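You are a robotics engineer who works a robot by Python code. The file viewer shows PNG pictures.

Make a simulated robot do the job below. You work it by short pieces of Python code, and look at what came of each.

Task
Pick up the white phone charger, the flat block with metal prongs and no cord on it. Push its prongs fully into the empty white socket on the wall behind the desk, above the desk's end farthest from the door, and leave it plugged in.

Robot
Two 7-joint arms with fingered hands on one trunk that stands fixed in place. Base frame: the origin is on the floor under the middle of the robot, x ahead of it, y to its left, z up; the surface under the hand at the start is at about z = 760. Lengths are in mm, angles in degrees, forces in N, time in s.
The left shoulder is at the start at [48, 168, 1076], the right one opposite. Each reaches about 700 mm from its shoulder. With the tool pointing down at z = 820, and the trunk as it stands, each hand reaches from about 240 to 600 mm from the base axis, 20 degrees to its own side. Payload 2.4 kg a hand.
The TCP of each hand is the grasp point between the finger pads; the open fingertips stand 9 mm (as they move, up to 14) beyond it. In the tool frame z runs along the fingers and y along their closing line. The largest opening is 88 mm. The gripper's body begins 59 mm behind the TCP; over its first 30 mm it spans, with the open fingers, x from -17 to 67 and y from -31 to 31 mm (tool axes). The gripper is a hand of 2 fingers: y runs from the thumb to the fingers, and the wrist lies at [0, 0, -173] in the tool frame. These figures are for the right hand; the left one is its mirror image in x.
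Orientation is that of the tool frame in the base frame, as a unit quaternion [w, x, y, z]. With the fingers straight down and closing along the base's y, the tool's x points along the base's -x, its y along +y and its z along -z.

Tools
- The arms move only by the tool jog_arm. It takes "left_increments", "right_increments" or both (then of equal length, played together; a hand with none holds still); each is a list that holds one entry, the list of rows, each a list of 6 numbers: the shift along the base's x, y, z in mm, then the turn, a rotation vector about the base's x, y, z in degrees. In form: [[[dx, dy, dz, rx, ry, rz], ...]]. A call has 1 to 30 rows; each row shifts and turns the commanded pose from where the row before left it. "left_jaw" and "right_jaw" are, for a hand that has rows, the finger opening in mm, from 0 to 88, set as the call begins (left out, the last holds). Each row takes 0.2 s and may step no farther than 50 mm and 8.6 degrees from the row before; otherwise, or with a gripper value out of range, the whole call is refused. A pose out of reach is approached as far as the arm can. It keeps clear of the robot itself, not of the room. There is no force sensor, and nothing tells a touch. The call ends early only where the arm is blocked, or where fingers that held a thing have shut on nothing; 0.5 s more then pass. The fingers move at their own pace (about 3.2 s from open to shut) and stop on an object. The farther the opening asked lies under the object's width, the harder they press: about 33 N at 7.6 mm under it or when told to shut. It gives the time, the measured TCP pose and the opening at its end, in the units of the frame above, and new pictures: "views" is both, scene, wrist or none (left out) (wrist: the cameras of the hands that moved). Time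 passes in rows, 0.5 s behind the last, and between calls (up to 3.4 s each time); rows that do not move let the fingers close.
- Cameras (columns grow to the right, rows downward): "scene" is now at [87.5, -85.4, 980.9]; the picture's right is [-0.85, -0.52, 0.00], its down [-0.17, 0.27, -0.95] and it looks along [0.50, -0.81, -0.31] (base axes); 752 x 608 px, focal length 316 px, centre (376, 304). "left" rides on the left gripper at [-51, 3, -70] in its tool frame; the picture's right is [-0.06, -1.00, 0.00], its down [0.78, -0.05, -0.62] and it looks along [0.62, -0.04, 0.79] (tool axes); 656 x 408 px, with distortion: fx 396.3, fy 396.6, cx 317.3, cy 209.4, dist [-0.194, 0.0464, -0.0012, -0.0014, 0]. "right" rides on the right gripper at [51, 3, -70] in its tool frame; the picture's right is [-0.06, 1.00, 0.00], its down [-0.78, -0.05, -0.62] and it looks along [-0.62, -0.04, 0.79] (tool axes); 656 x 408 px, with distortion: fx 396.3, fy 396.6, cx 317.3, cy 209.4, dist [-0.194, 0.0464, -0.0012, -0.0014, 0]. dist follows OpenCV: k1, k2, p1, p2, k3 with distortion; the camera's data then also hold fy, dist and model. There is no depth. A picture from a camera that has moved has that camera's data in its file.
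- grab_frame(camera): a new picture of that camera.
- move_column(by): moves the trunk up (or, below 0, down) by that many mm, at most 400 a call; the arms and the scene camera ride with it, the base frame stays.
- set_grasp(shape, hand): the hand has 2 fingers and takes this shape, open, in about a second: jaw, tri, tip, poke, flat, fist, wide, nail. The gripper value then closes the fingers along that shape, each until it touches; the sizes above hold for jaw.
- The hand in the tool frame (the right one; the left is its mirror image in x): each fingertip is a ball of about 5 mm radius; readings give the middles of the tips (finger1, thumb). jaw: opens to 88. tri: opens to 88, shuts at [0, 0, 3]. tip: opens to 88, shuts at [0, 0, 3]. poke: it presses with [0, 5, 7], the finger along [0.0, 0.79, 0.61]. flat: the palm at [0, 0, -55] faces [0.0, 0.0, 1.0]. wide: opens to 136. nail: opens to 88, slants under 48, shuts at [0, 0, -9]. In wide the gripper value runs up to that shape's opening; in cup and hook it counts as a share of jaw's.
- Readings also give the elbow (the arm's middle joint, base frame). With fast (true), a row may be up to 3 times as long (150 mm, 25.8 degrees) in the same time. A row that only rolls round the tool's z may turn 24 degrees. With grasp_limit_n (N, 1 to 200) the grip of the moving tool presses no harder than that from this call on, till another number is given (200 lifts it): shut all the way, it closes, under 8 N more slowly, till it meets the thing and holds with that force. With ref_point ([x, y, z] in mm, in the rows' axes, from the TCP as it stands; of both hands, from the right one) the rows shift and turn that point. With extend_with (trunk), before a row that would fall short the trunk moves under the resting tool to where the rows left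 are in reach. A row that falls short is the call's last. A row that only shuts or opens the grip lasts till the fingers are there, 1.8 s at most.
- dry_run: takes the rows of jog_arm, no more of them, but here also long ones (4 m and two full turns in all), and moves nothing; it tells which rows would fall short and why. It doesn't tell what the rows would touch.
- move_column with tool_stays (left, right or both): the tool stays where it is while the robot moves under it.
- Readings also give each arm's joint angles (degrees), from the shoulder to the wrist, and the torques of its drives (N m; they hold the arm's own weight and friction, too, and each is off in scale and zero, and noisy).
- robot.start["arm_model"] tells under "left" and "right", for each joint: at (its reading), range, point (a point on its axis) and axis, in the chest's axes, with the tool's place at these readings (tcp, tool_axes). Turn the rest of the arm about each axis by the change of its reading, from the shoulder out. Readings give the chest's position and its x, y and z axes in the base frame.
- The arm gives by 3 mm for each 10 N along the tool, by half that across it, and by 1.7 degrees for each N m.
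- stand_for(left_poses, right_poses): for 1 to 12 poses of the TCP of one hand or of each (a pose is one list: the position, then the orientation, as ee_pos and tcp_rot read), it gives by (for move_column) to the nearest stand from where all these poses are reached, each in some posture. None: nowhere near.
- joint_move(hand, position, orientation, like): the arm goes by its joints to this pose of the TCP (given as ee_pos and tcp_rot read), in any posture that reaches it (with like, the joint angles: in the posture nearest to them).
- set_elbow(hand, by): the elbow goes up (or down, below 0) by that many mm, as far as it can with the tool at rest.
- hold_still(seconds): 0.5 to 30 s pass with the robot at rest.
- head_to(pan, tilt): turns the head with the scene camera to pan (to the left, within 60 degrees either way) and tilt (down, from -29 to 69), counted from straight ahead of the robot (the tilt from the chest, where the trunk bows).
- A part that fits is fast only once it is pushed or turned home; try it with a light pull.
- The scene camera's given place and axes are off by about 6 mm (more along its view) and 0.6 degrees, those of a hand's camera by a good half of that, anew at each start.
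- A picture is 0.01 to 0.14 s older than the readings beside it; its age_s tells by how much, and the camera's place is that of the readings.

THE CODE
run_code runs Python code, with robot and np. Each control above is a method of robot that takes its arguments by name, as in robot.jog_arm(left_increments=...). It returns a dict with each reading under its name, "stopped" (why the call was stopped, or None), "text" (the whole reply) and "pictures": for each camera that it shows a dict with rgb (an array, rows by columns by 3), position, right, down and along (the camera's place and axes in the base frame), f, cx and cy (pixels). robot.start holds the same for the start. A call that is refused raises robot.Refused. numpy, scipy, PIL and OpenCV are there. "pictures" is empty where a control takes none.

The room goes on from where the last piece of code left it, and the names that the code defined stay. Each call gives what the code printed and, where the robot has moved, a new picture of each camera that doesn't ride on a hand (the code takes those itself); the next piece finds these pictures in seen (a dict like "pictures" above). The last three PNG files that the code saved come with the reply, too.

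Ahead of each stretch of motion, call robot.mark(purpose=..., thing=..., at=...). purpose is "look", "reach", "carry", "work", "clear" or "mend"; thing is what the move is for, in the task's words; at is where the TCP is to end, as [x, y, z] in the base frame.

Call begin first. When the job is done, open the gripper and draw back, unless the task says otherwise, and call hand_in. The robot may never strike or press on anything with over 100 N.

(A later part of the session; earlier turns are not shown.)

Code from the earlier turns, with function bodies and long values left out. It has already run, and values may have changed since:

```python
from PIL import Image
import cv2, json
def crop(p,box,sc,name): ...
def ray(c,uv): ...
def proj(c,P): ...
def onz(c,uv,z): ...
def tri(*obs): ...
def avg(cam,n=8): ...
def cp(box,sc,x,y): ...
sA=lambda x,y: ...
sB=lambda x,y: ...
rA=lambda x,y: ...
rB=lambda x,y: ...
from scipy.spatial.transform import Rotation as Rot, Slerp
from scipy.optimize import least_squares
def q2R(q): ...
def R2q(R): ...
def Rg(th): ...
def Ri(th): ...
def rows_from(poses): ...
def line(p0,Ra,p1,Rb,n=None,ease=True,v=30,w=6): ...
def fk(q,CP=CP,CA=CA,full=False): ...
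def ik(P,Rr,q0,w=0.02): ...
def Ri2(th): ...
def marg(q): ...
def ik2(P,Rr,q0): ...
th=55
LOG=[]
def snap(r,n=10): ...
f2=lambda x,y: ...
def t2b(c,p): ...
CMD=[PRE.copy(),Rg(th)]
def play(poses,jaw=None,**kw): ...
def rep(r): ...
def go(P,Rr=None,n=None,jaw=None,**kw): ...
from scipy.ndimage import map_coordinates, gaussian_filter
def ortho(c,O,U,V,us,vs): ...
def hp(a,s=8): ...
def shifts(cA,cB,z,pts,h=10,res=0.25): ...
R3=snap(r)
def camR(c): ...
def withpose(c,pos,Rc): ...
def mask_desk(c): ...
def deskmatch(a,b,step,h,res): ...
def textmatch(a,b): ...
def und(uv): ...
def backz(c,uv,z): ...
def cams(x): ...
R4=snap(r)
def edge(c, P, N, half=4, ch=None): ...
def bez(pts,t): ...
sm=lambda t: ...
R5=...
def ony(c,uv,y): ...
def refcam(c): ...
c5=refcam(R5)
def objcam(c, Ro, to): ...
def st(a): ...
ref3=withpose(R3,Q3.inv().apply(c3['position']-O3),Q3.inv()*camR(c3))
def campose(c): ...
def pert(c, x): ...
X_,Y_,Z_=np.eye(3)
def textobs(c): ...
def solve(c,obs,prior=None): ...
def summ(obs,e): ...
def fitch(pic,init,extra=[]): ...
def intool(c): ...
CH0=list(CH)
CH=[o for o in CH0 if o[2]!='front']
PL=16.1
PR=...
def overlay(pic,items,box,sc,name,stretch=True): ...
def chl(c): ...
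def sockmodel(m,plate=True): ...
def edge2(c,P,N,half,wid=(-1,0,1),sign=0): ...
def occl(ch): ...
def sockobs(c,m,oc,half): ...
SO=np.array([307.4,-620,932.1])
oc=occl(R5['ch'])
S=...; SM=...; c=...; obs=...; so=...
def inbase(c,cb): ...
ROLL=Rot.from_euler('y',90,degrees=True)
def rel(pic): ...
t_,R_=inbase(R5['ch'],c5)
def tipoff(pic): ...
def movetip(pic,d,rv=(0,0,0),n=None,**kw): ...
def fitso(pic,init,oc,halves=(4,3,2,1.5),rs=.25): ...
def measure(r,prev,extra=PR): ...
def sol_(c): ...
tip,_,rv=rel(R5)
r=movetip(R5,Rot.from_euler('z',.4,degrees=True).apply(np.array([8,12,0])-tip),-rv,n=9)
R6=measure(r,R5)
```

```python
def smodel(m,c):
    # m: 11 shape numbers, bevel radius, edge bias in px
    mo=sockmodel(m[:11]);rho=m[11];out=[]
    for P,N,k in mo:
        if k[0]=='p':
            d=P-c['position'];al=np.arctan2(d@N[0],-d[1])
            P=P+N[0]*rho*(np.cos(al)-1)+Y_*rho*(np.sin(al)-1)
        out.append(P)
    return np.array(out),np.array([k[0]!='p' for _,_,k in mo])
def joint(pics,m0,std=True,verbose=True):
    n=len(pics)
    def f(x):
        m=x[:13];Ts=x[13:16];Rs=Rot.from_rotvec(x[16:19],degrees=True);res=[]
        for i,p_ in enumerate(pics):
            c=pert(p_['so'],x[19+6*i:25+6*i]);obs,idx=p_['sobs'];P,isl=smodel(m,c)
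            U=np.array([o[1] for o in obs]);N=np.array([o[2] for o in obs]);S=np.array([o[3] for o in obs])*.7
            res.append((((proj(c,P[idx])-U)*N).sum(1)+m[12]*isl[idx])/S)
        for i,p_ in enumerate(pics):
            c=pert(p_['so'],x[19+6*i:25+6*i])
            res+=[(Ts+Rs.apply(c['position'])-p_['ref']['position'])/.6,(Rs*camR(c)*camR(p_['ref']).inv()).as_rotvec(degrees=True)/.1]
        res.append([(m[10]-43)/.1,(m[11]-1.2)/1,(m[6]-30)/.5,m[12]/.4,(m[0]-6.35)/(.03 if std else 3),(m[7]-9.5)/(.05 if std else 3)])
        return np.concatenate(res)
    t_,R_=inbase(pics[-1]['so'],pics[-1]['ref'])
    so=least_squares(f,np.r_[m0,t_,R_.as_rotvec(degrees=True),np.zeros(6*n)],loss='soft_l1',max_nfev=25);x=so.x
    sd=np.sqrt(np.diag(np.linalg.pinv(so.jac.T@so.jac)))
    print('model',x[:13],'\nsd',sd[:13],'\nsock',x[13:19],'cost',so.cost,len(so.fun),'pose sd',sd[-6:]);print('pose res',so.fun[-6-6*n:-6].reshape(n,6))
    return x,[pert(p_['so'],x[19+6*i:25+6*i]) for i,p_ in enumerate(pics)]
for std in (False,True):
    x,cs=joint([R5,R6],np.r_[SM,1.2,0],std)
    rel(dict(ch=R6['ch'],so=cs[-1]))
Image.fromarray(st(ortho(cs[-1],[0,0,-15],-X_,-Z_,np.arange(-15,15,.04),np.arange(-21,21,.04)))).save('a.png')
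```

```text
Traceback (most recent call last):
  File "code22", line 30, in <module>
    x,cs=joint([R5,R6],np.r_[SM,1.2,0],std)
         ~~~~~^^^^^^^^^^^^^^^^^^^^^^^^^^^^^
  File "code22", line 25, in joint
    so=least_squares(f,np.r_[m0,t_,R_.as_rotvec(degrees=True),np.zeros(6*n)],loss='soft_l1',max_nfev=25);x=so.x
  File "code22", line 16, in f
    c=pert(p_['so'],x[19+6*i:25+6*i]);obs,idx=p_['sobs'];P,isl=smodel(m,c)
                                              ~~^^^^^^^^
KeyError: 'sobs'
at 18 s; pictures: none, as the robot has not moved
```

```python
R5['sobs']=sockobs(R5['so'],SM,occl(R5['ch']),1.5)
for std in (False,True):
    x,cs=joint([R5,R6],np.r_[SM,1.2,0],std)
    rel(dict(ch=R6['ch'],so=cs[-1]))
Image.fromarray(st(ortho(cs[-1],[0,0,-15],-X_,-Z_,np.arange(-15,15,.04),np.arange(-21,21,.04)))).save('a.png')
```

```text
model [  6.37   1.02   3.47 -17.97   7.93 -28.95  29.92   9.47   2.33 -14.45
  42.99   1.41  -0.19] 
sd [0.05 0.03 0.04 0.07 0.04 0.1  0.38 0.08 0.04 0.07 0.1  0.23 0.06] 
sock [ 309.65 -617.83  931.24   -0.15    0.02    0.3 ] cost 34.887191492826254 189 pose sd [0.27 0.23 0.03 0.11 0.08 0.13]
pose res [[-0.18  0.71 -0.29  0.52  0.   -0.02]
 [ 0.18 -0.71  0.29 -0.58 -0.08 -0.12]]
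tip mid in socket [ 5.07 12.83  1.08] face [ 5.06 28.93  0.98] rot [-0.35 -0.06  0.03]
model [  6.36   1.02   3.47 -17.97   7.93 -28.95  29.92   9.48   2.32 -14.45
  42.99   1.42  -0.19] 
sd [0.03 0.03 0.03 0.07 0.03 0.09 0.38 0.04 0.04 0.06 0.09 0.22 0.06] 
sock [ 309.66 -617.83  931.24   -0.15    0.02    0.3 ] cost 35.04039098448892 189 pose sd [0.24 0.22 0.03 0.1  0.08 0.12]
pose res [[-0.19  0.71 -0.28  0.53  0.01 -0.01]
 [ 0.19 -0.71  0.28 -0.6  -0.09 -0.13]]
tip mid in socket [ 5.07 12.83  1.08] face [ 5.06 28.93  0.98] rot [-0.35 -0.06  0.03]
at 18 s; pictures: a.png
```

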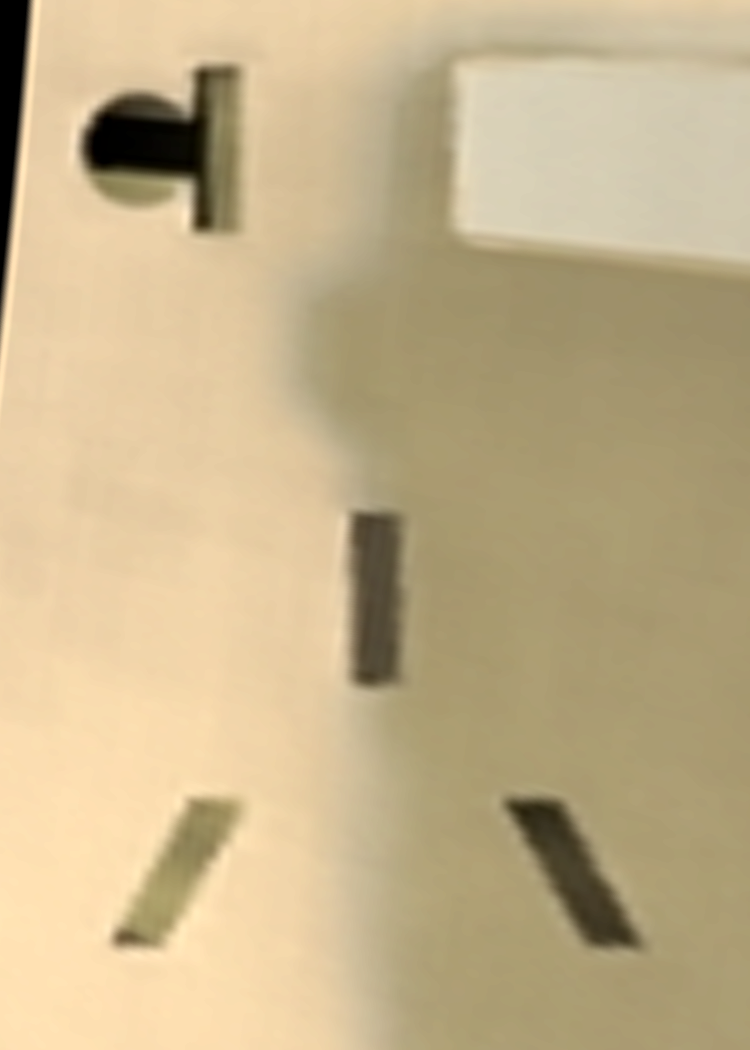

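```python
SM13=np.array([6.35,1.0,3.45,-18,7.93,-29,30,9.5,2.32,-14.5,43,1.4,-.17]);SM=SM13[:11]
def fitso(pic,init,oc,rs=.15):
    c=withpose(pic,init['position'],camR(init))
    mo=[o for o in sockmodel(SM,False)];P=np.array([o[0] for o in mo]);Nn=np.array([o[1][0] for o in mo])
    pin=proj(c,P-.6*Nn);pout=proj(c,P+.6*Nn);g=gaussian_filter(pic['rgb'].astype(float).mean(2),.7);best=(-1e9,0,0)
    for du in range(-14,15):
        for dv in range(-14,15):
            a=np.clip((pin+[du,dv]).round().astype(int),0,[655,407]);b=np.clip((pout+[du,dv]).round().astype(int),0,[655,407])
            ok=(oc[a[:,1],a[:,0]]==0)&(oc[b[:,1],b[:,0]]==0)
            best=max(best,(((g[b[:,1],b[:,0]]-g[a[:,1],a[:,0]])*ok).sum(),du,dv))
    A=np.array([0,0,-15.]);B=ony(c,proj(c,A)[0]+best[1:],0);c=pert(c,np.r_[B-A,0,0,0])
    pr=lambda cc:np.r_[(camR(cc)*camR(init).inv()).as_rotvec(degrees=True)/rs,(cc['position']-init['position'])/2]
    for h in (3,2,1.5):
        obs,idx=sockobs(c,SM,oc,h);Pm,isl=smodel(SM13,c)
        ob2=[(Pm[i],o[1]-o[2]*SM13[12]*isl[i],o[2],o[3]*.7,o[4]) for o,i in zip(obs,idx)]
        c,e,sd=solve(c,ob2,pr)
    pic['sobs']=(obs,idx);print('socket',best[1:],summ(obs,e),'sd',sd);return c
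SB=(np.array([309.66,-617.83,931.24]),Rot.from_rotvec([-.15,.02,.3],degrees=True))
def analyse(pic,prev,extra=PR):
    pic['ch']=fitch(pic,prev['ch'],extra);t_,R_=intool(pic['ch']);print('in hand',Rg(th).apply(t_),(Rg(th)*R_).as_rotvec(degrees=True))
    t_,R_=SB
    init=withpose(pic,R_.inv().apply(pic['ref']['position']-t_),R_.inv()*camR(pic['ref']))
    pic['so']=fitso(pic,init,occl(pic['ch']));t_,R_=inbase(pic['so'],pic['ref']);print('socket in base',t_,R_.as_rotvec(degrees=True),'cam in socket',pic['so']['position'])
    pic['rel']=rel(pic)
    print('ray hit of tip edge minus 7.1:',ony(pic['so'],proj(pic['ch'],[0,-PL,7.1])[0],0)-[7.1,0,0])
    overlay(pic,chl(pic['ch'])+sol_(pic['so']),(160,0,380,110),7,'b.png');return pic
def measure(r,prev,extra=PR):
    pic=snap(r);pic['C']=(CMD[0].copy(),CMD[1]);pic['ref']=refcam(pic)
    crop(pic,(0,0,656,408),2,'a.png');return analyse(pic,prev,extra)
analyse(R6,R6)
tip,_,rv=R6['rel']
r=movetip(R6,np.array([3.2,2.6,0.2])-tip,(0.3,0,0),n=4)
R7=measure(r,R6)
```

```text
charger {'back': (13, -0.1, 0.11), 'prong': (8, 0.1, 0.1), 'side': (30, 0.01, 0.15), 'text': (20, -0.0, 0.02), 'tip': (7, -0.0, 0.0)} sd [0.02 0.02 0.03 0.06 0.09 0.04]
in hand [  0.03 -22.04  -2.27] [-0.29  0.38 -0.94]
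socket (-1, 1) {'angF': (10, -0.09, 0.09), 'angFend': (2, 0.03, 0.16), 'angN': (10, -0.05, 0.07), 'angNend': (2, 0.1, 0.16), 'earth': (10, -0.12, 0.12), 'earthend': (2, -0.2, 0.2), 'near': (7, 0.04, 0.04), 'nearend': (2, 0.28, 0.28), 'pbot': (3, -0.23, 0.23), 'ptop': (8, -0.09, 0.09), 'round': (5, 0.02, 0.06)} sd [0.08 0.07 0.02 0.07 0.07 0.1 ]
socket in base [ 309.52 -617.44  931.03] [-0.11  0.04  0.24] cam in socket [89.06 77.26  6.47]
tip mid in socket [ 5.09 12.86  1.05] face [ 5.05 28.96  0.96] rot [-0.34 -0.07  0.11]
ray hit of tip edge minus 7.1: [-10.28   0.    -0.02]
t 19.3 stopped None pos [314.8, -577.8, 932.4] err [-0.01  0.06  0.67] [-0.41 -0.08 -0.12] open 38.4 [[-0.3, 22.7, 1.9], [0.5, -26.2, 3.3]]
   q [40.3, 28.0, 21.0, 63.4, -80.7, -94.2, 75.0] tau [8.04, 6.65, 0.66, 4.29, -0.21, 0.15, 0.0] elbow [200.8, -303.3, 895.7] chest [30.7, -1.7, 1077.7]
diff 14.324114757691694
readings [ 314.8 -577.8  932.4] [ 315.16 -576.55  930.07] [0.14 0.17 0.08]
charger {'back': (13, -0.08, 0.11), 'prong': (8, -0.05, 0.12), 'side': (30, 0.01, 0.1), 'text': (20, 0.01, 0.02), 'tip': (7, -0.0, 0.1)} sd [0.02 0.02 0.04 0.06 0.09 0.04]
in hand [  0.04 -22.05  -2.25] [-0.33  0.34 -0.94]
socket (-1, 0) {'angF': (8, -0.02, 0.03), 'angFend': (2, 0.16, 0.16), 'angN': (10, -0.05, 0.06), 'angNend': (2, 0.06, 0.06), 'earth': (10, -0.05, 0.11), 'earthend': (2, -0.17, 0.17), 'pfar': (1, -0.24, 0.24), 'ptop': (4, -0.02, 0.17), 'round': (4, 0.23, 0.23)} sd [0.09 0.08 0.03 0.1  0.12 0.1 ]
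socket in base [ 309.35 -618.09  930.87] [-0.17 -0.09  0.27] cam in socket [87.56 67.01  5.53]
tip mid in socket [3.48 2.76 0.23] face [ 3.47 18.86  0.16] rot [-0.26  0.03  0.04]
ray hit of tip edge minus 7.1: [ 0.17  0.   -0.  ]
at 19 s; pictures: scene, a.png, b.png
```

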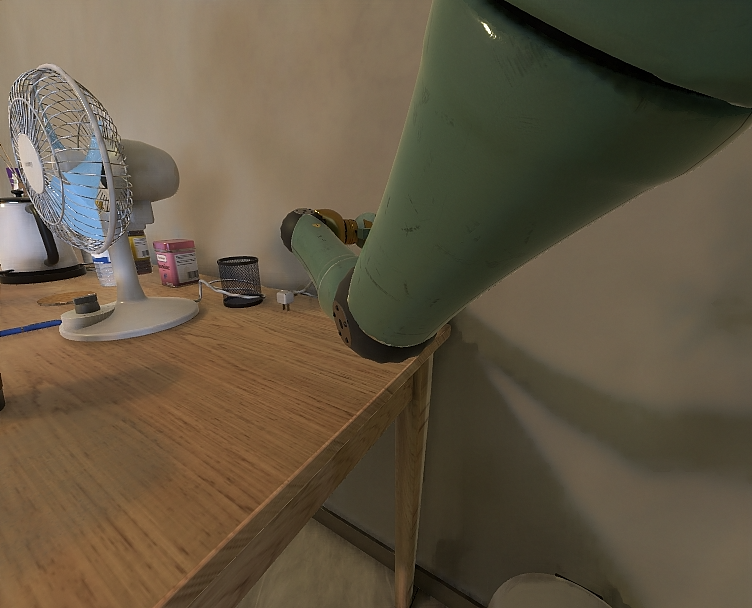

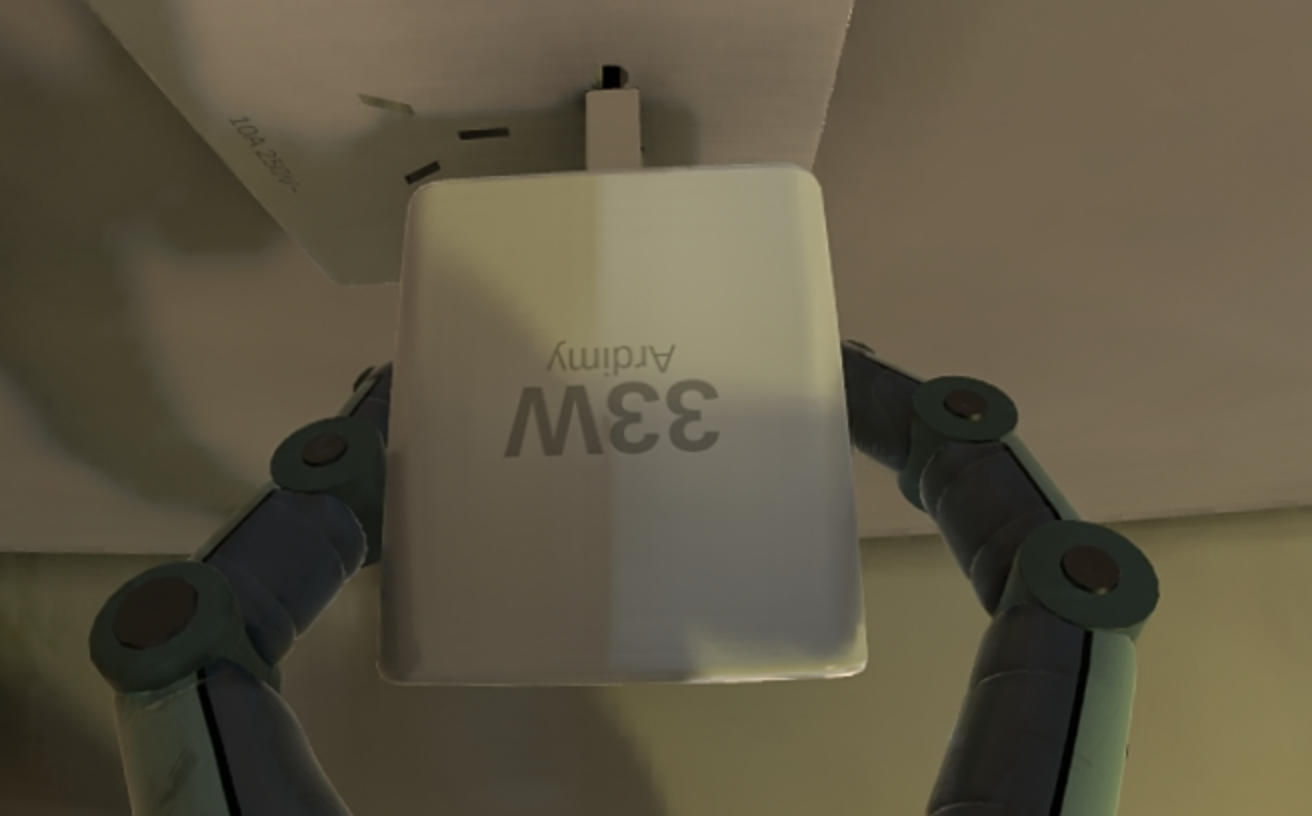

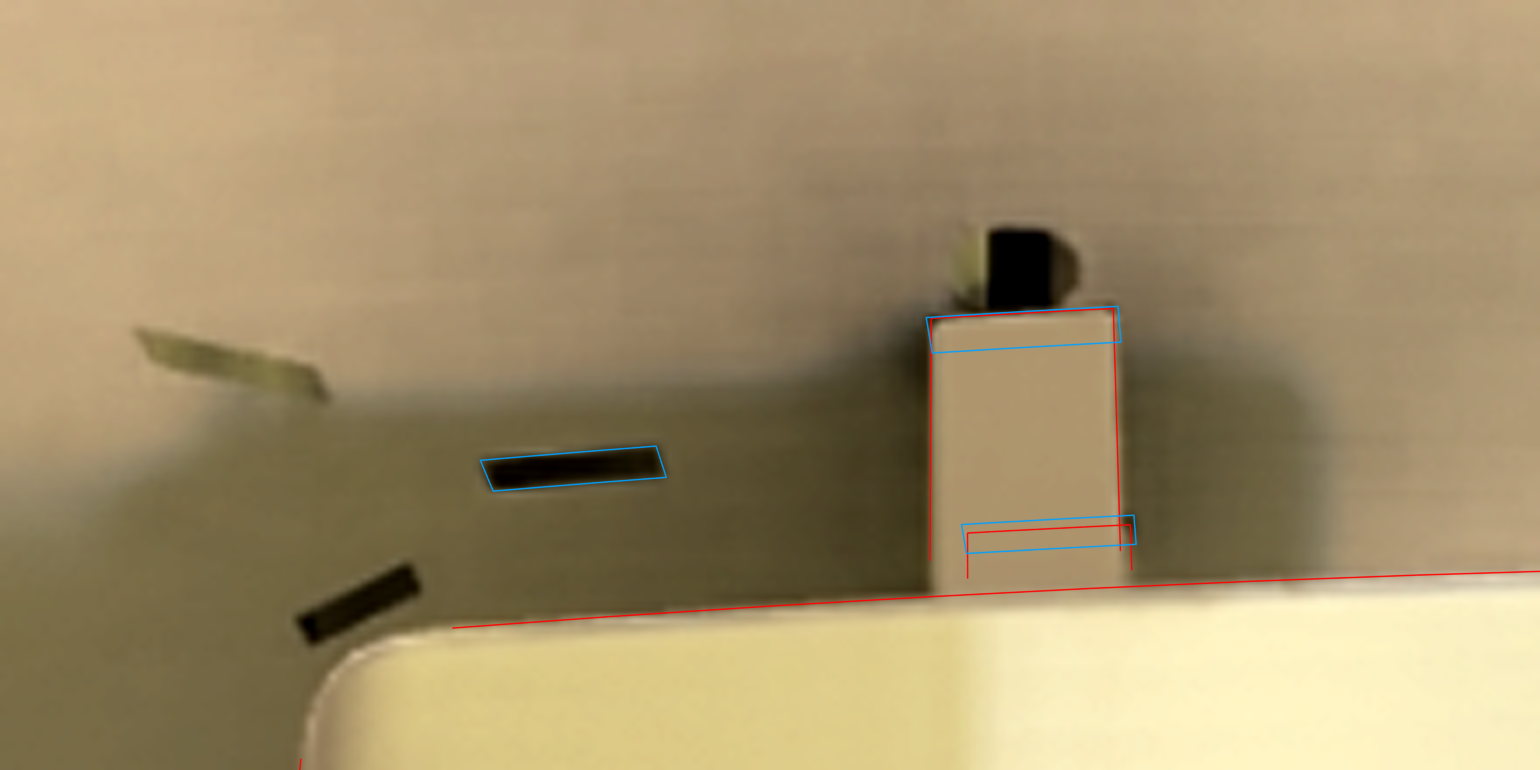

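```python
robot.mark(purpose='work',thing='white phone charger into the wall socket',at=[311.5,-597,931.5])
def steps(ds,**kw):
    poses=[(CMD[0].copy(),CMD[1])]
    for d in ds: poses.append((poses[-1][0]+d,CMD[1]))
    return play(poses,**kw)
r=steps([(-1.7,-1.3,-.12),(-1.5,-1.2,-.1),(-.15,-.5,0),(0,-.8,0),(0,-1.2,0)])
R8=measure(r,R7,extra=[o for o in PR if o[2]=='prong' and o[0][1]>-13.5])
```

```text
t 20.6 stopped None pos [311.8, -582.5, 931.1] err [ 0.34  0.36 -0.41] [ 0.07  0.36 -0.04] open 38.4 [[-0.3, 22.7, 1.9], [0.4, -25.5, 2.8]]
   q [40.2, 28.6, 21.5, 63.0, -80.1, -93.6, 74.6] tau [8.82, 6.73, 0.75, 3.56, -0.13, 0.16, 0.04] elbow [198.1, -303.8, 898.0] chest [30.7, -1.6, 1077.8]
diff 9.663571805754822
readings [ 311.8 -582.5  931.1] [ 313.02 -583.23  929.76] [ 0.05 -0.01 -0.07]
charger {'back': (13, 0.18, 0.19), 'prong': (6, 0.1, 0.33), 'side': (30, -0.02, 0.18), 'text': (20, 0.01, 0.03)} sd [0.03 0.06 0.11 0.23 0.09 0.04]
in hand [ -0.09 -21.99  -2.23] [-0.46  0.29 -1.08]
socket (-4, -3) {'angF': (4, 0.02, 0.02), 'angFend': (1, 0.39, 0.39), 'angN': (9, -0.07, 0.07), 'angNend': (2, 0.22, 0.22), 'earth': (10, 0.06, 0.08), 'earthend': (2, 0.01, 0.02), 'pbot': (2, -0.42, 0.42), 'pfar': (2, -0.04, 0.07), 'ptop': (1, -0.03, 0.03), 'round': (1, 0.14, 0.14)} sd [0.16 0.12 0.05 0.13 0.15 0.09]
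socket in base [ 309.85 -618.57  930.46] [-0.03 -0.14  0.32] cam in socket [84.55 61.72  4.61]
tip mid in socket [ 0.45 -2.39 -0.27] face [ 0.41 13.71 -0.29] rot [-0.1   0.38  0.14]
ray hit of tip edge minus 7.1: [ 3.3   0.   -0.13]
at 21 s; pictures: scene, a.png, b.png
```

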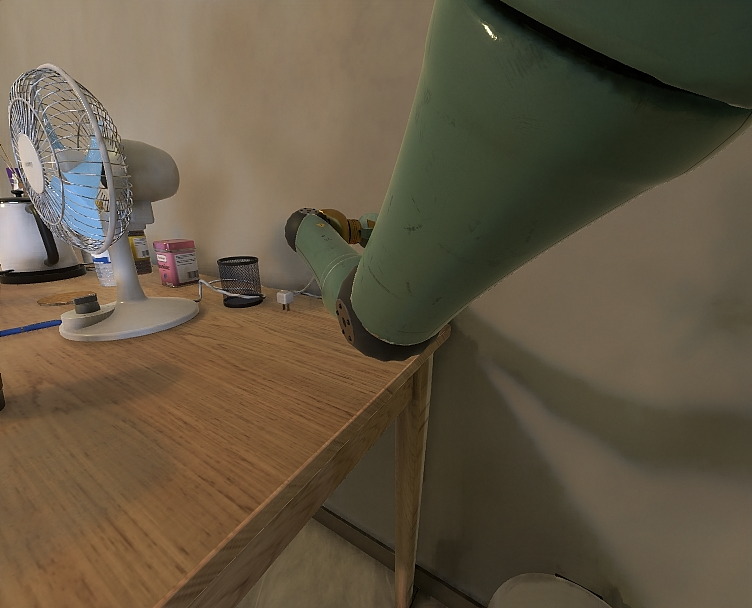

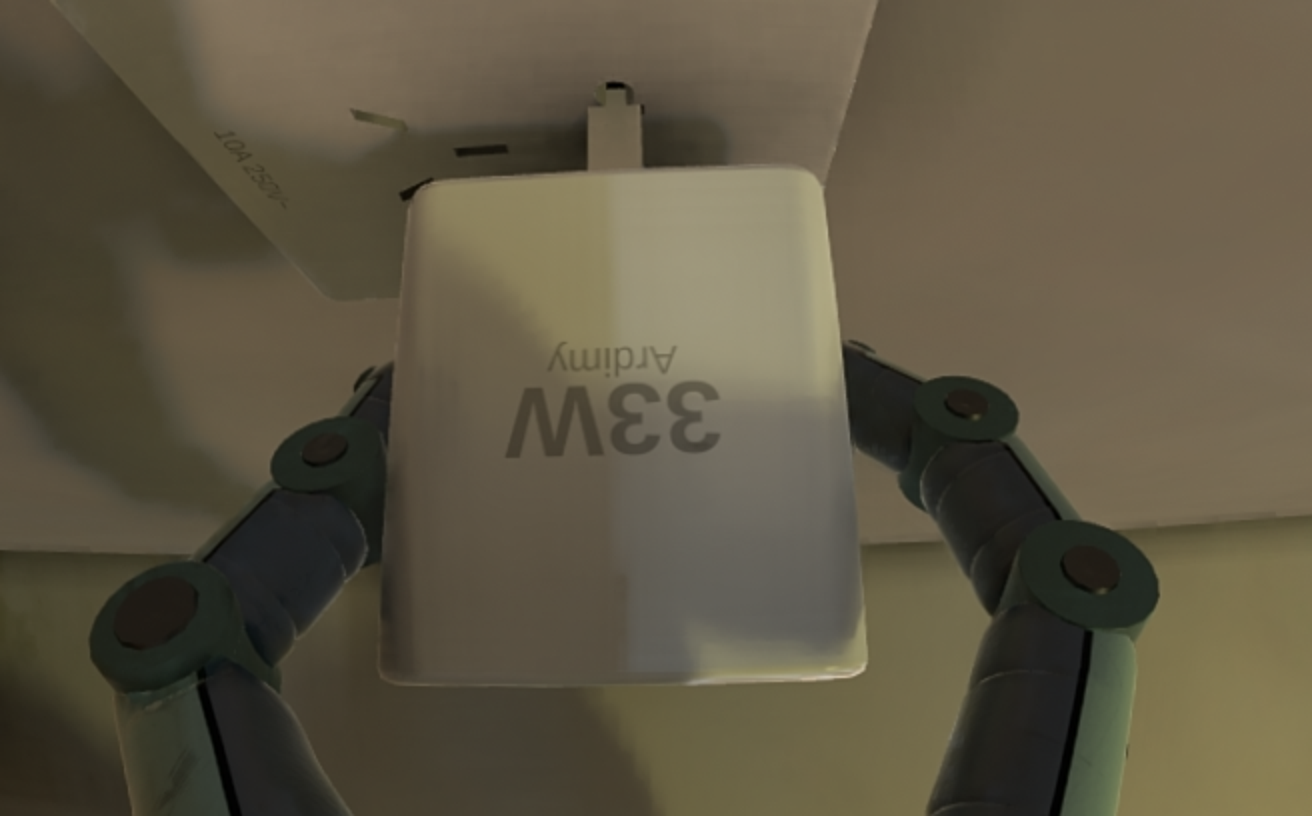

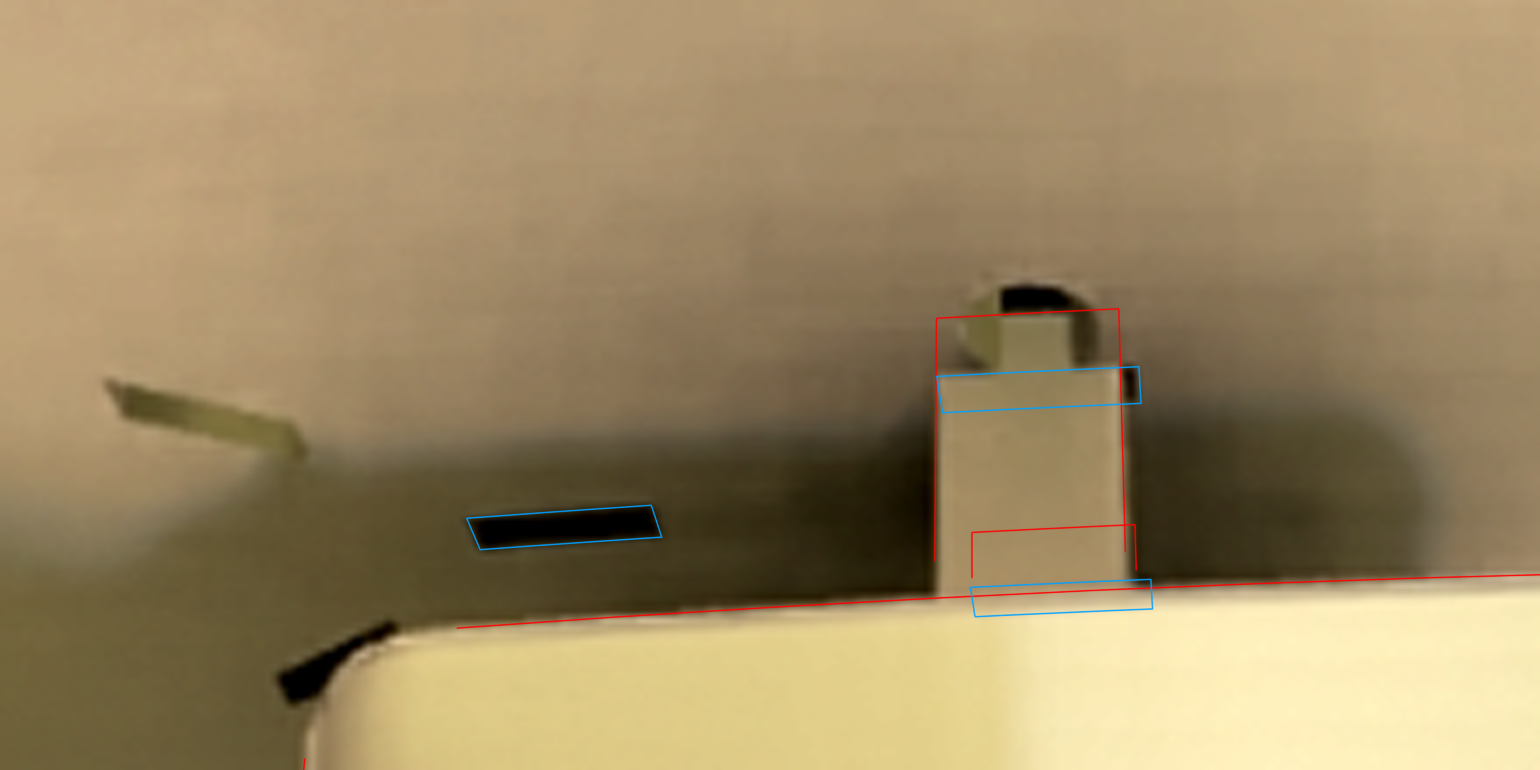

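```python
r=steps([(0,-1.5,.3),(0,-2,.15),(0,-2,0),(0,-2,0),(0,-2,0),(0,-1.5,0)])
R9=measure(r,R8,extra=[])
```

```text
t 22.0 stopped None pos [311.4, -590.5, 931.5] err [-0.06  3.36 -0.46] [ 0.22  0.31 -0.04] open 38.3 [[0.6, 24.7, 1.3], [0.4, -25.5, 2.8]]
   q [41.4, 29.7, 21.5, 60.1, -79.8, -92.5, 75.9] tau [8.85, 8.58, 1.6, 3.29, -0.07, 0.89, 0.03] elbow [203.1, -310.6, 900.7] chest [31.2, 0.4, 1077.2]
diff 7.390464341224295
readings [ 311.4 -590.5  931.5] [ 313.06 -590.88  931.16] [-0.12  0.1   0.04]
charger {'back': (13, 0.01, 0.18), 'side': (30, 0.0, 0.11), 'text': (20, -0.0, 0.02)} sd [0.03 0.06 0.1  0.22 0.09 0.05]
in hand [ -0.2  -21.19  -2.36] [ 0.14  0.25 -1.04]
socket (0, -3) {'angF': (1, -0.27, 0.27), 'angFend': (1, 0.05, 0.05), 'angN': (10, -0.12, 0.12), 'angNend': (2, 0.02, 0.04), 'pbot': (1, -0.91, 0.91)} sd [0.53 0.36 0.23 0.15 0.17 0.14]
socket in base [ 309.25 -618.95  931.12] [-0.11 -0.07  0.32] cam in socket [84.9  54.33  5.04]
tip mid in socket [ 0.56 -9.04  0.02] face [0.67 7.06 0.04] rot [ 0.09  0.29 -0.41]
ray hit of tip edge minus 7.1: [11.63 -0.    0.71]
at 22 s; pictures: scene, a.png, b.png
```

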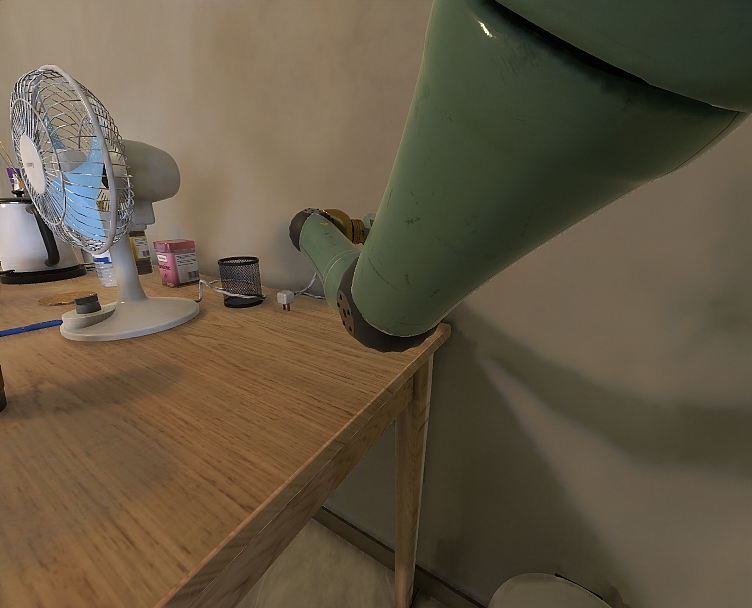

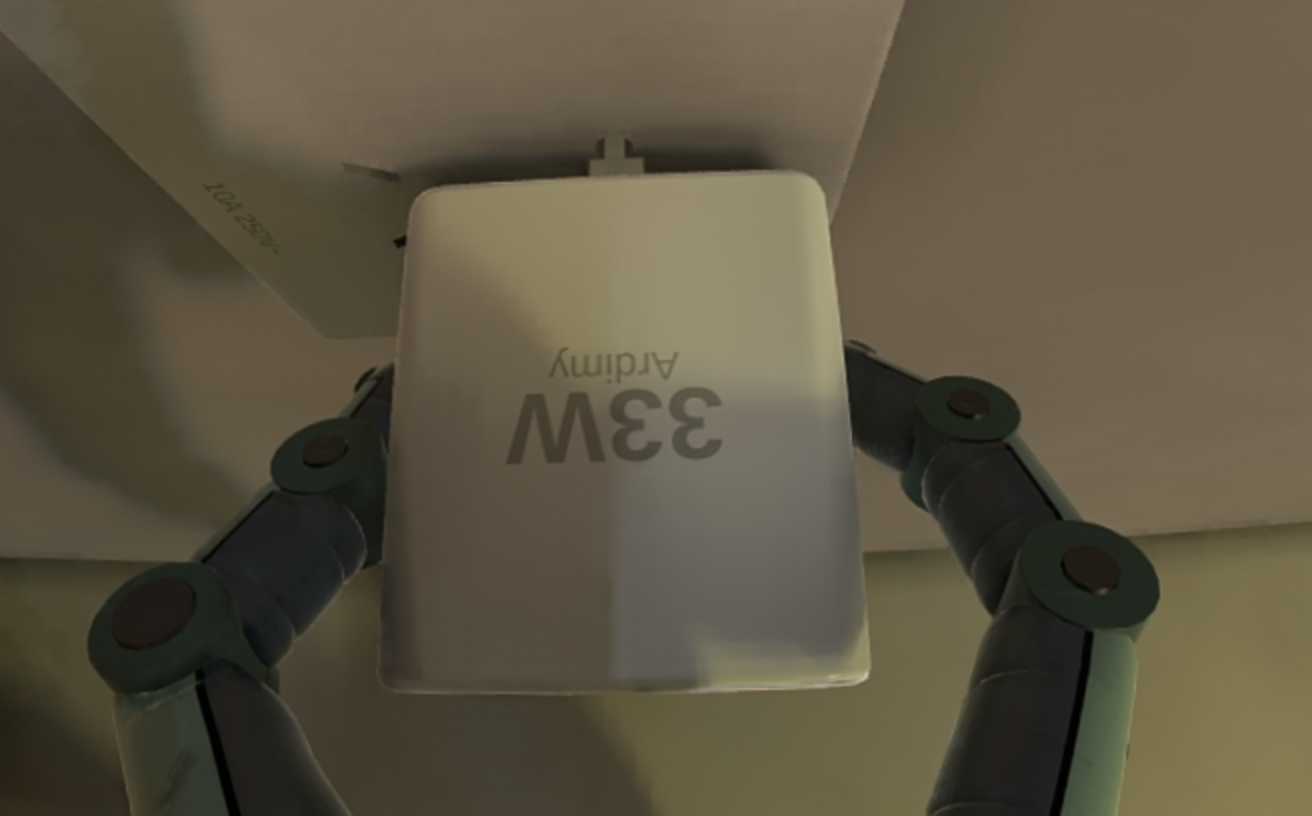

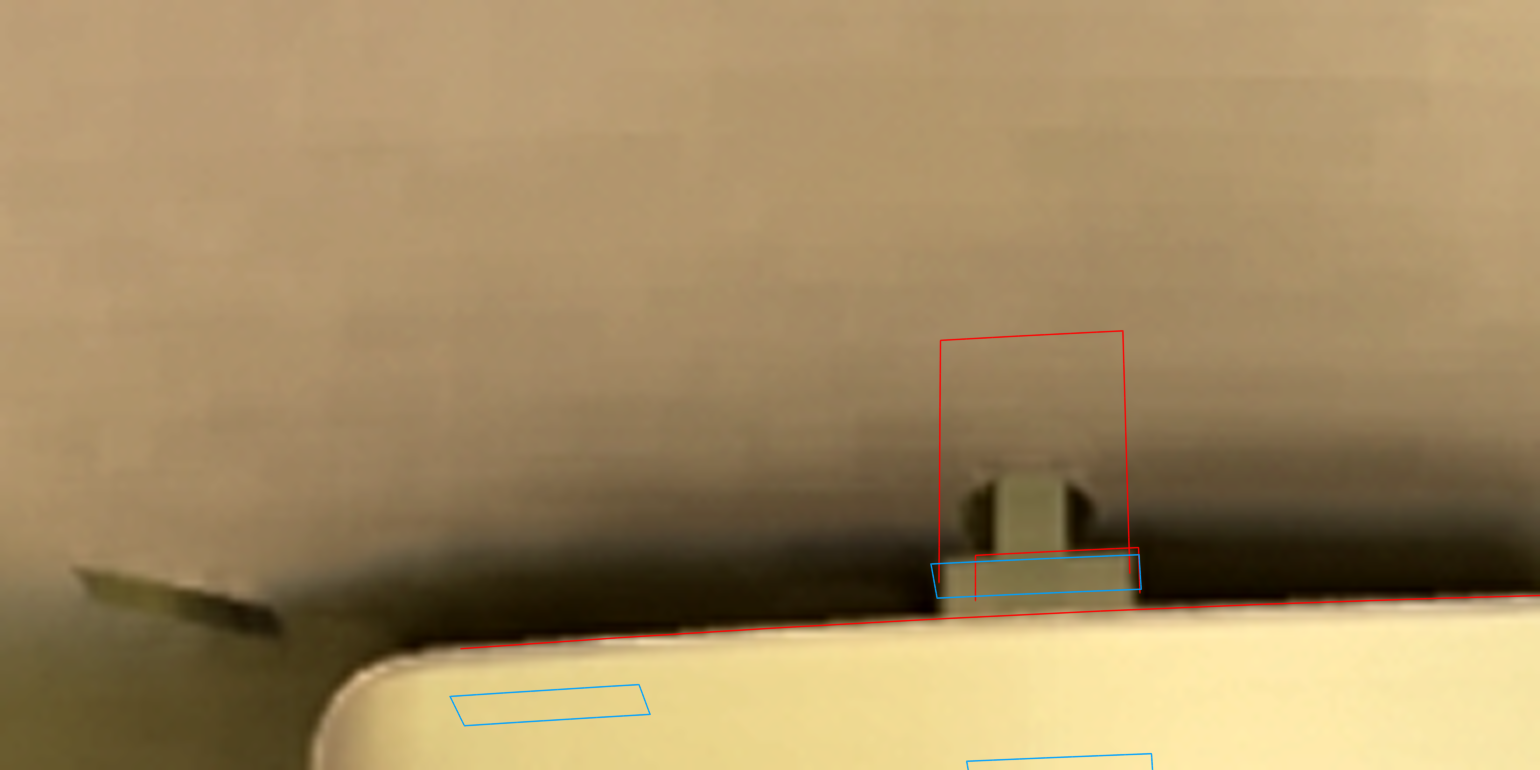

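```python
def patchobs(ref,c,pts,hx,hz,k,srch=2.5,res=.1,sig=.15):
    out=[]
    for x_,z in pts:
        a=hp(ortho(ref,[x_,0,z],X_,Z_,np.arange(-hx-2,hx+2-.01,res),np.arange(-hz-2,hz+2-.01,res)),7)[20:-20,20:-20]
        b=hp(ortho(c,[x_,0,z],X_,Z_,np.arange(-hx-srch,hx+srch-.01,res),np.arange(-hz-srch,hz+srch-.01,res)),7)
        m=cv2.matchTemplate(b,np.ascontiguousarray(a),cv2.TM_CCOEFF_NORMED);j,i=np.unravel_index(m.argmax(),m.shape)
        if m.max()<.55 or min(i,j)<1 or j>=m.shape[0]-1 or i>=m.shape[1]-1: continue
        di=.5*(m[j,i-1]-m[j,i+1])/(m[j,i-1]-2*m[j,i]+m[j,i+1]);dj=.5*(m[j-1,i]-m[j+1,i])/(m[j-1,i]-2*m[j,i]+m[j+1,i])
        uv=proj(c,[x_+(i+di)*res-srch,0,z+(j+dj)*res-srch])[0]
        out+=[([x_,0,z],uv,np.array([1.,0]),sig,k),([x_,0,z],uv,np.array([0,1.]),sig,k)]
    return out
TZ=ony(R6['so'],f2(277,105),0);print('text at',TZ)
fitso0=fitso
def fitso(pic,init,oc,rs=.12):
    c=withpose(pic,init['position'],camR(init))
    pr=lambda cc:np.r_[(camR(cc)*camR(init).inv()).as_rotvec(degrees=True)/rs,(cc['position']-init['position'])/1.0]
    tp=[(x_,TZ[2]) for x_ in(-5,0,5)]
    o=patchobs(R7['so'],c,tp,4,1.8,'txt',srch=3.5)
    if o: c,_,_=solve(c,o,pr)
    oc=np.zeros((408,656),np.uint8);ch=pic['ch']
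    cv2.fillConvexPoly(oc,cv2.convexHull(proj(ch,[[x_,y,z] for x_,z in((22.8,10.2),(-22.8,10.2),(18,14),(-18,14)) for y in(0,25,51)]).round().astype(np.int32)),1)
    oc[180:]=1;oc[0]=1;oc[:,0]=1;oc=cv2.dilate(oc,np.ones((7,7),np.uint8))
    for h in (3,2,1.5):
        obs=patchobs(R7['so'],c,tp,4,1.8,'txt');Pm,isl=smodel(SM13,c)
        for i,(P,N,k) in enumerate(sockmodel(SM)):
            u,v=proj(c,P)[0].round().astype(int)
            if not(0<=u<656 and 0<=v<408) or oc[v,u] or k[:3] not in('ang','pto','pbo','pfa'): continue
            pl=k[0]=='p'
            uv,n_,g=edge2(c,Pm[i],N,h,wid=(0,) if k.endswith('end') else ((-3,-2,-1,0,1,2,3) if pl else(-1,0,1)),sign=0 if pl else 1)
            if g>(1 if pl else 2): obs.append((Pm[i],uv-n_*SM13[12]*isl[i],n_,.35 if pl else .2,k))
        c,e,sd=solve(c,obs,pr)
    print('socket',summ(obs,e),'sd',sd);return c
analyse(R8,R8,[]);analyse(R9,R9,[])
r=steps([(0,-1.5,0),(0,-2,0),(0,-2,0),(0,-2,0),(0,-2,0),(0,-1.5,0)])
R10=measure(r,R9,extra=[])
```

```text
text at [  0.59   0.   -49.69]
charger {'back': (13, 0.09, 0.2), 'side': (30, -0.01, 0.11), 'text': (20, -0.01, 0.03)} sd [0.03 0.05 0.1  0.21 0.09 0.05]
in hand [ -0.03 -22.04  -2.11] [-0.69  0.24 -0.97]
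socket {'angF': (4, 0.07, 0.07), 'angN': (10, -0.07, 0.07), 'angNend': (2, 0.18, 0.18), 'pbot': (18, -0.08, 0.15), 'pfar': (2, 0.19, 0.37), 'ptop': (9, 0.05, 0.1), 'txt': (6, 0.03, 0.04)} sd [0.07 0.05 0.03 0.07 0.07 0.08]
socket in base [ 309.78 -618.64  930.39] [-0.11 -0.01  0.29] cam in socket [84.57 61.84  4.95]
tip mid in socket [ 0.7  -2.36 -0.29] face [ 0.59 13.74 -0.27] rot [0.08 0.2  0.4 ]
ray hit of tip edge minus 7.1: [ 3.46  0.   -0.13]
charger {'back': (13, 0.01, 0.19), 'side': (30, -0.01, 0.11), 'text': (20, -0.0, 0.02)} sd [0.03 0.06 0.1  0.21 0.09 0.05]
in hand [ -0.2  -21.19  -2.37] [ 0.16  0.26 -1.03]
socket {'angF': (1, -0.12, 0.12), 'angFend': (1, 0.23, 0.23), 'angN': (10, -0.09, 0.09), 'angNend': (2, 0.05, 0.52), 'pbot': (19, -0.0, 0.25), 'pfar': (3, -0.21, 0.21), 'ptop': (10, 0.05, 0.1), 'txt': (6, 0.0, 0.03)} sd [0.08 0.05 0.03 0.08 0.09 0.07]
socket in base [ 309.33 -619.02  931.03] [-0.05  0.1   0.33] cam in socket [84.81 54.41  5.32]
tip mid in socket [ 0.47 -8.96  0.12] face [0.59 7.14 0.13] rot [ 0.04  0.13 -0.44]
ray hit of tip edge minus 7.1: [11.45  0.    0.85]
t 23.6 stopped None pos [313.0, -597.4, 933.4] err [1.54 7.46 1.44] [ 0.15  0.34 -0.22] open 39.6 [[-0.2, 22.6, 0.4], [0.4, -26.8, -1.6]]
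   q [43.3, 30.9, 21.3, 56.4, -79.7, -91.5, 77.4] tau [9.73, 11.28, 1.51, 2.82, 0.23, 3.01, 0.09] elbow [202.6, -315.3, 908.2] chest [31.6, 2.7, 1077.2]
diff 9.84441131635581
readings [ 313.  -597.4  933.4] [ 312.3  -597.59  932.49] [-0.12  0.07  0.08]
Traceback (most recent call last):
  File "code18", line 34, in fitch
    c,_,_=solve(c,textobs(c),lambda cc:(camR(cc)*camR(init).inv()).as_rotvec(degrees=True)/np.array([.2,.2,2]))
          ~~~~~^^^^^^^^^^^^^^^^^^^^^^^^^^^^^^^^^^^^^^^^^^^^^^^^^^^^^^^^^^^^^^^^^^^^^^^^^^^^^^^^^^^^^^^^^^^^^^^^
  File "code18", line 28, in solve
    so=least_squares(f,np.zeros(6),loss='soft_l1');so=least_squares(f,so.x,loss='cauchy',f_scale=1.5)
  File "code18", line 26, in f
    cc=pert(c,x);e=((proj(cc,P)-U)*N).sum(1)/S
                     ~~~~^^^^^^
  File "code2", line 13, in proj
    P=np.atleast_2d(np.array(P,float))-c['position']
      ~~~~~~~~~~~~~~~~~~~~~~~~~~~~~~~~^~~~~~~~~~~~~~
ValueError: operands could not be broadcast together with shapes (1,0) (3,)
at 24 s; pictures: scene, b.png, a.png
```

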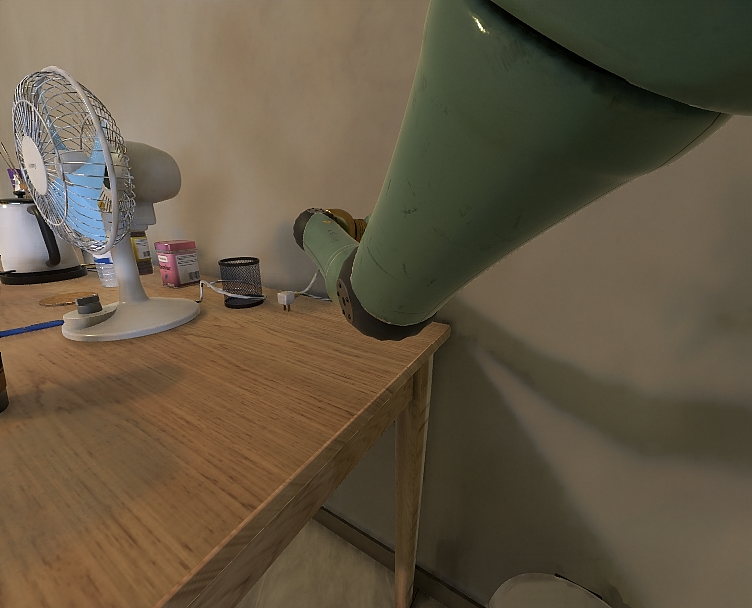

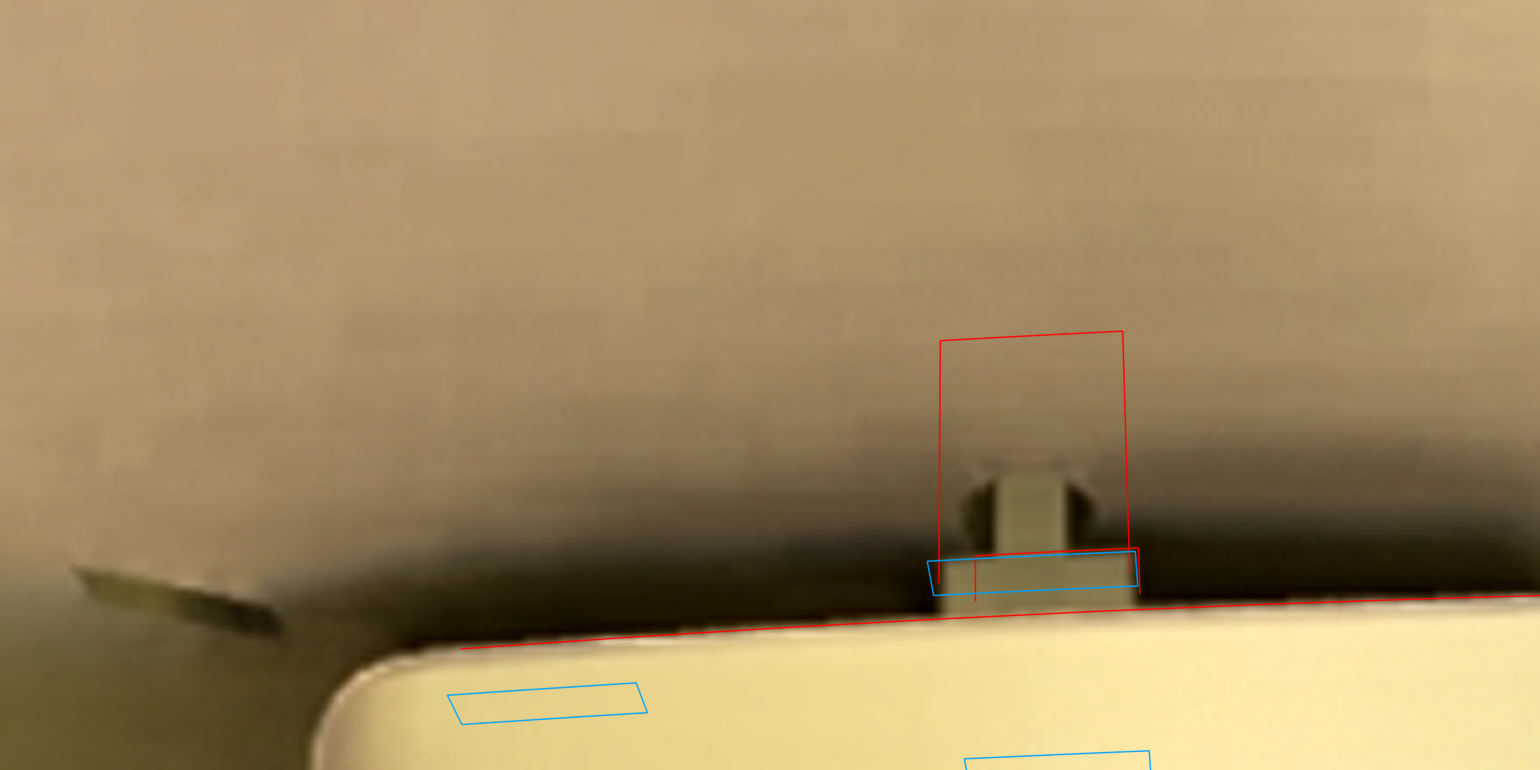

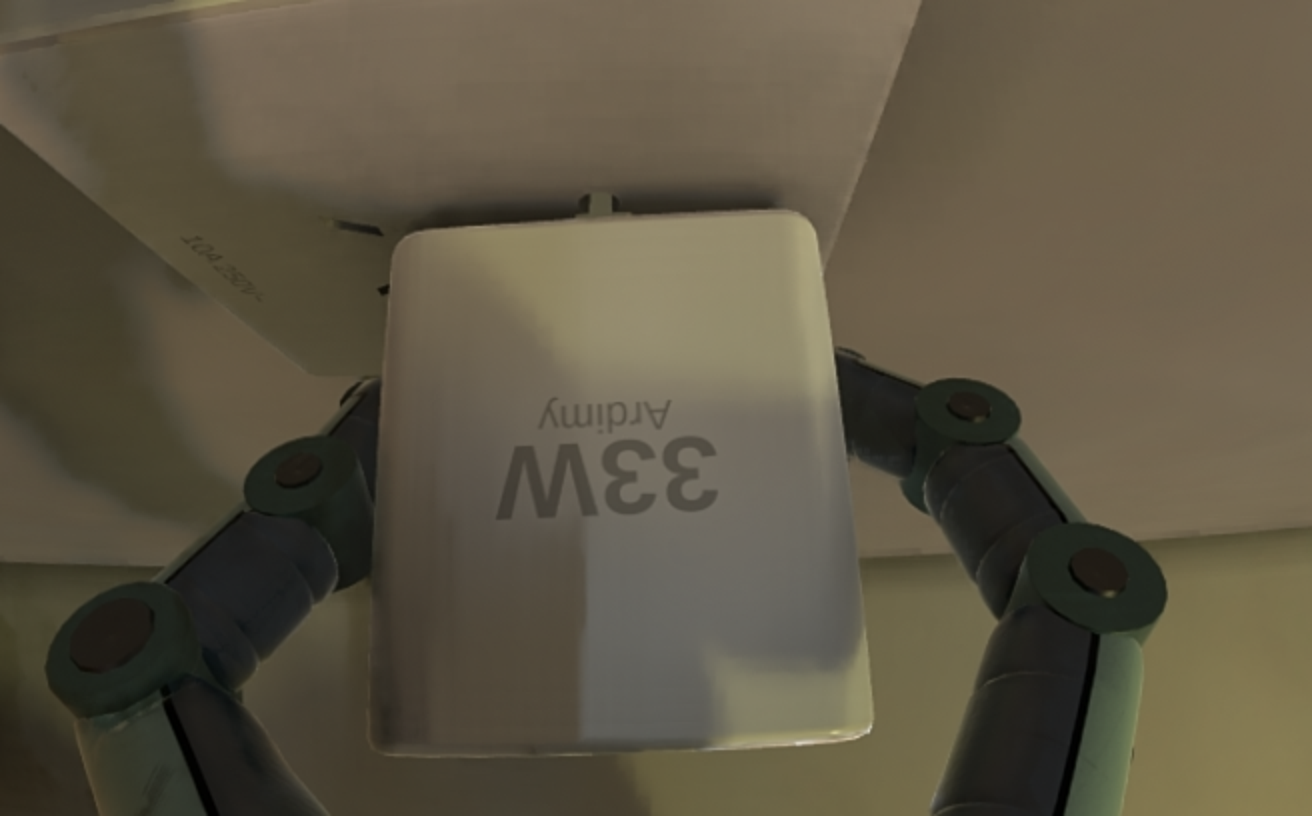

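```python
def coarse(pic,init):
    c=withpose(pic,init['position'],camR(init));best=(-1,)
    a=hp(ortho(ref3,[0,25.5,14.1],X_,Y_,np.arange(-12,12,.2),np.arange(-8,8,.2)),6)
    for dz in np.arange(-8,12,1.):
        cc=pert(c,np.array([0,0,dz,0,0,0]))
        b=hp(ortho(cc,[0,25.5,14.1],X_,Y_,np.arange(-24,24,.2),np.arange(-28,28,.2)),6)
        m=cv2.matchTemplate(b,a,cv2.TM_CCOEFF_NORMED);j,i=np.unravel_index(m.argmax(),m.shape)
        best=max(best,(m.max(),i*.2-12,j*.2-20,dz))
    return pert(c,np.r_[best[1:],0,0,0])
fitch0=fitch
def fitch(pic,init,extra=[]): return fitch0(pic,coarse(pic,init),extra)
R10=LOG[-1];analyse(R10,R9,[])
def force(r,base):
    q=np.array(r['right_joint angles']);P,Rr,pts,axs=fk(q,full=True)
    J=np.array([np.cross(a,(P-p_)/1000) for a,p_ in zip(axs,pts)])
    dt=np.array(r['right_joint torques'])-base;w=1/np.array([.5,.5,.3,.4,.07,.08,.04])
    F=np.linalg.lstsq(J*w[:,None],dt*w,rcond=None)[0];print('F by arm',F,'res',dt-J@F,'sd',np.sqrt(np.diag(np.linalg.inv((J*w[:,None]).T@(J*w[:,None])))));return F
TB=np.mean([p_['r']['right_joint torques'] for p_ in(R7,R8)],0)
for p_ in(R9,R10): force(p_['r'],TB)
overlay(R10,chl(R10['ch'])+sol_(R10['so']),(160,60,420,170),6,'b.png');
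```

```text
charger {'back': (13, 0.1, 0.11), 'side': (30, -0.0, 0.19), 'text': (20, -0.02, 0.04)} sd [0.03 0.05 0.1  0.22 0.1  0.05]
in hand [  1.39 -15.86  -2.21] [ 1.31 -0.35  0.35]
socket {'angF': (1, -0.17, 0.17), 'angFend': (1, 0.13, 0.13), 'angN': (9, -0.12, 0.13), 'angNend': (1, -0.07, 0.07), 'pbot': (15, 0.15, 0.25), 'ptop': (11, 0.05, 0.05), 'txt': (6, -0.04, 0.12)} sd [0.08 0.04 0.03 0.07 0.07 0.09]
socket in base [ 309.42 -618.65  930.97] [-0.11  0.06  0.32] cam in socket [85.17 47.01  6.92]
tip mid in socket [  0.52 -10.77  -0.06] face [1.01 5.31 0.33] rot [ 1.4  -0.43 -1.74]
ray hit of tip edge minus 7.1: [15.21  0.    1.3 ]
F by arm [ 0.05 -7.38  0.25] res [ 0.35 -0.16  0.09 -0.44 -0.02  0.    0.01] sd [0.61 0.88 0.37]
F by arm [  5.61 -20.96   0.85] res [ 0.28  0.06 -0.09 -0.83 -0.02 -0.    0.07] sd [0.61 0.88 0.37]
at 24 s; pictures: b.png
```

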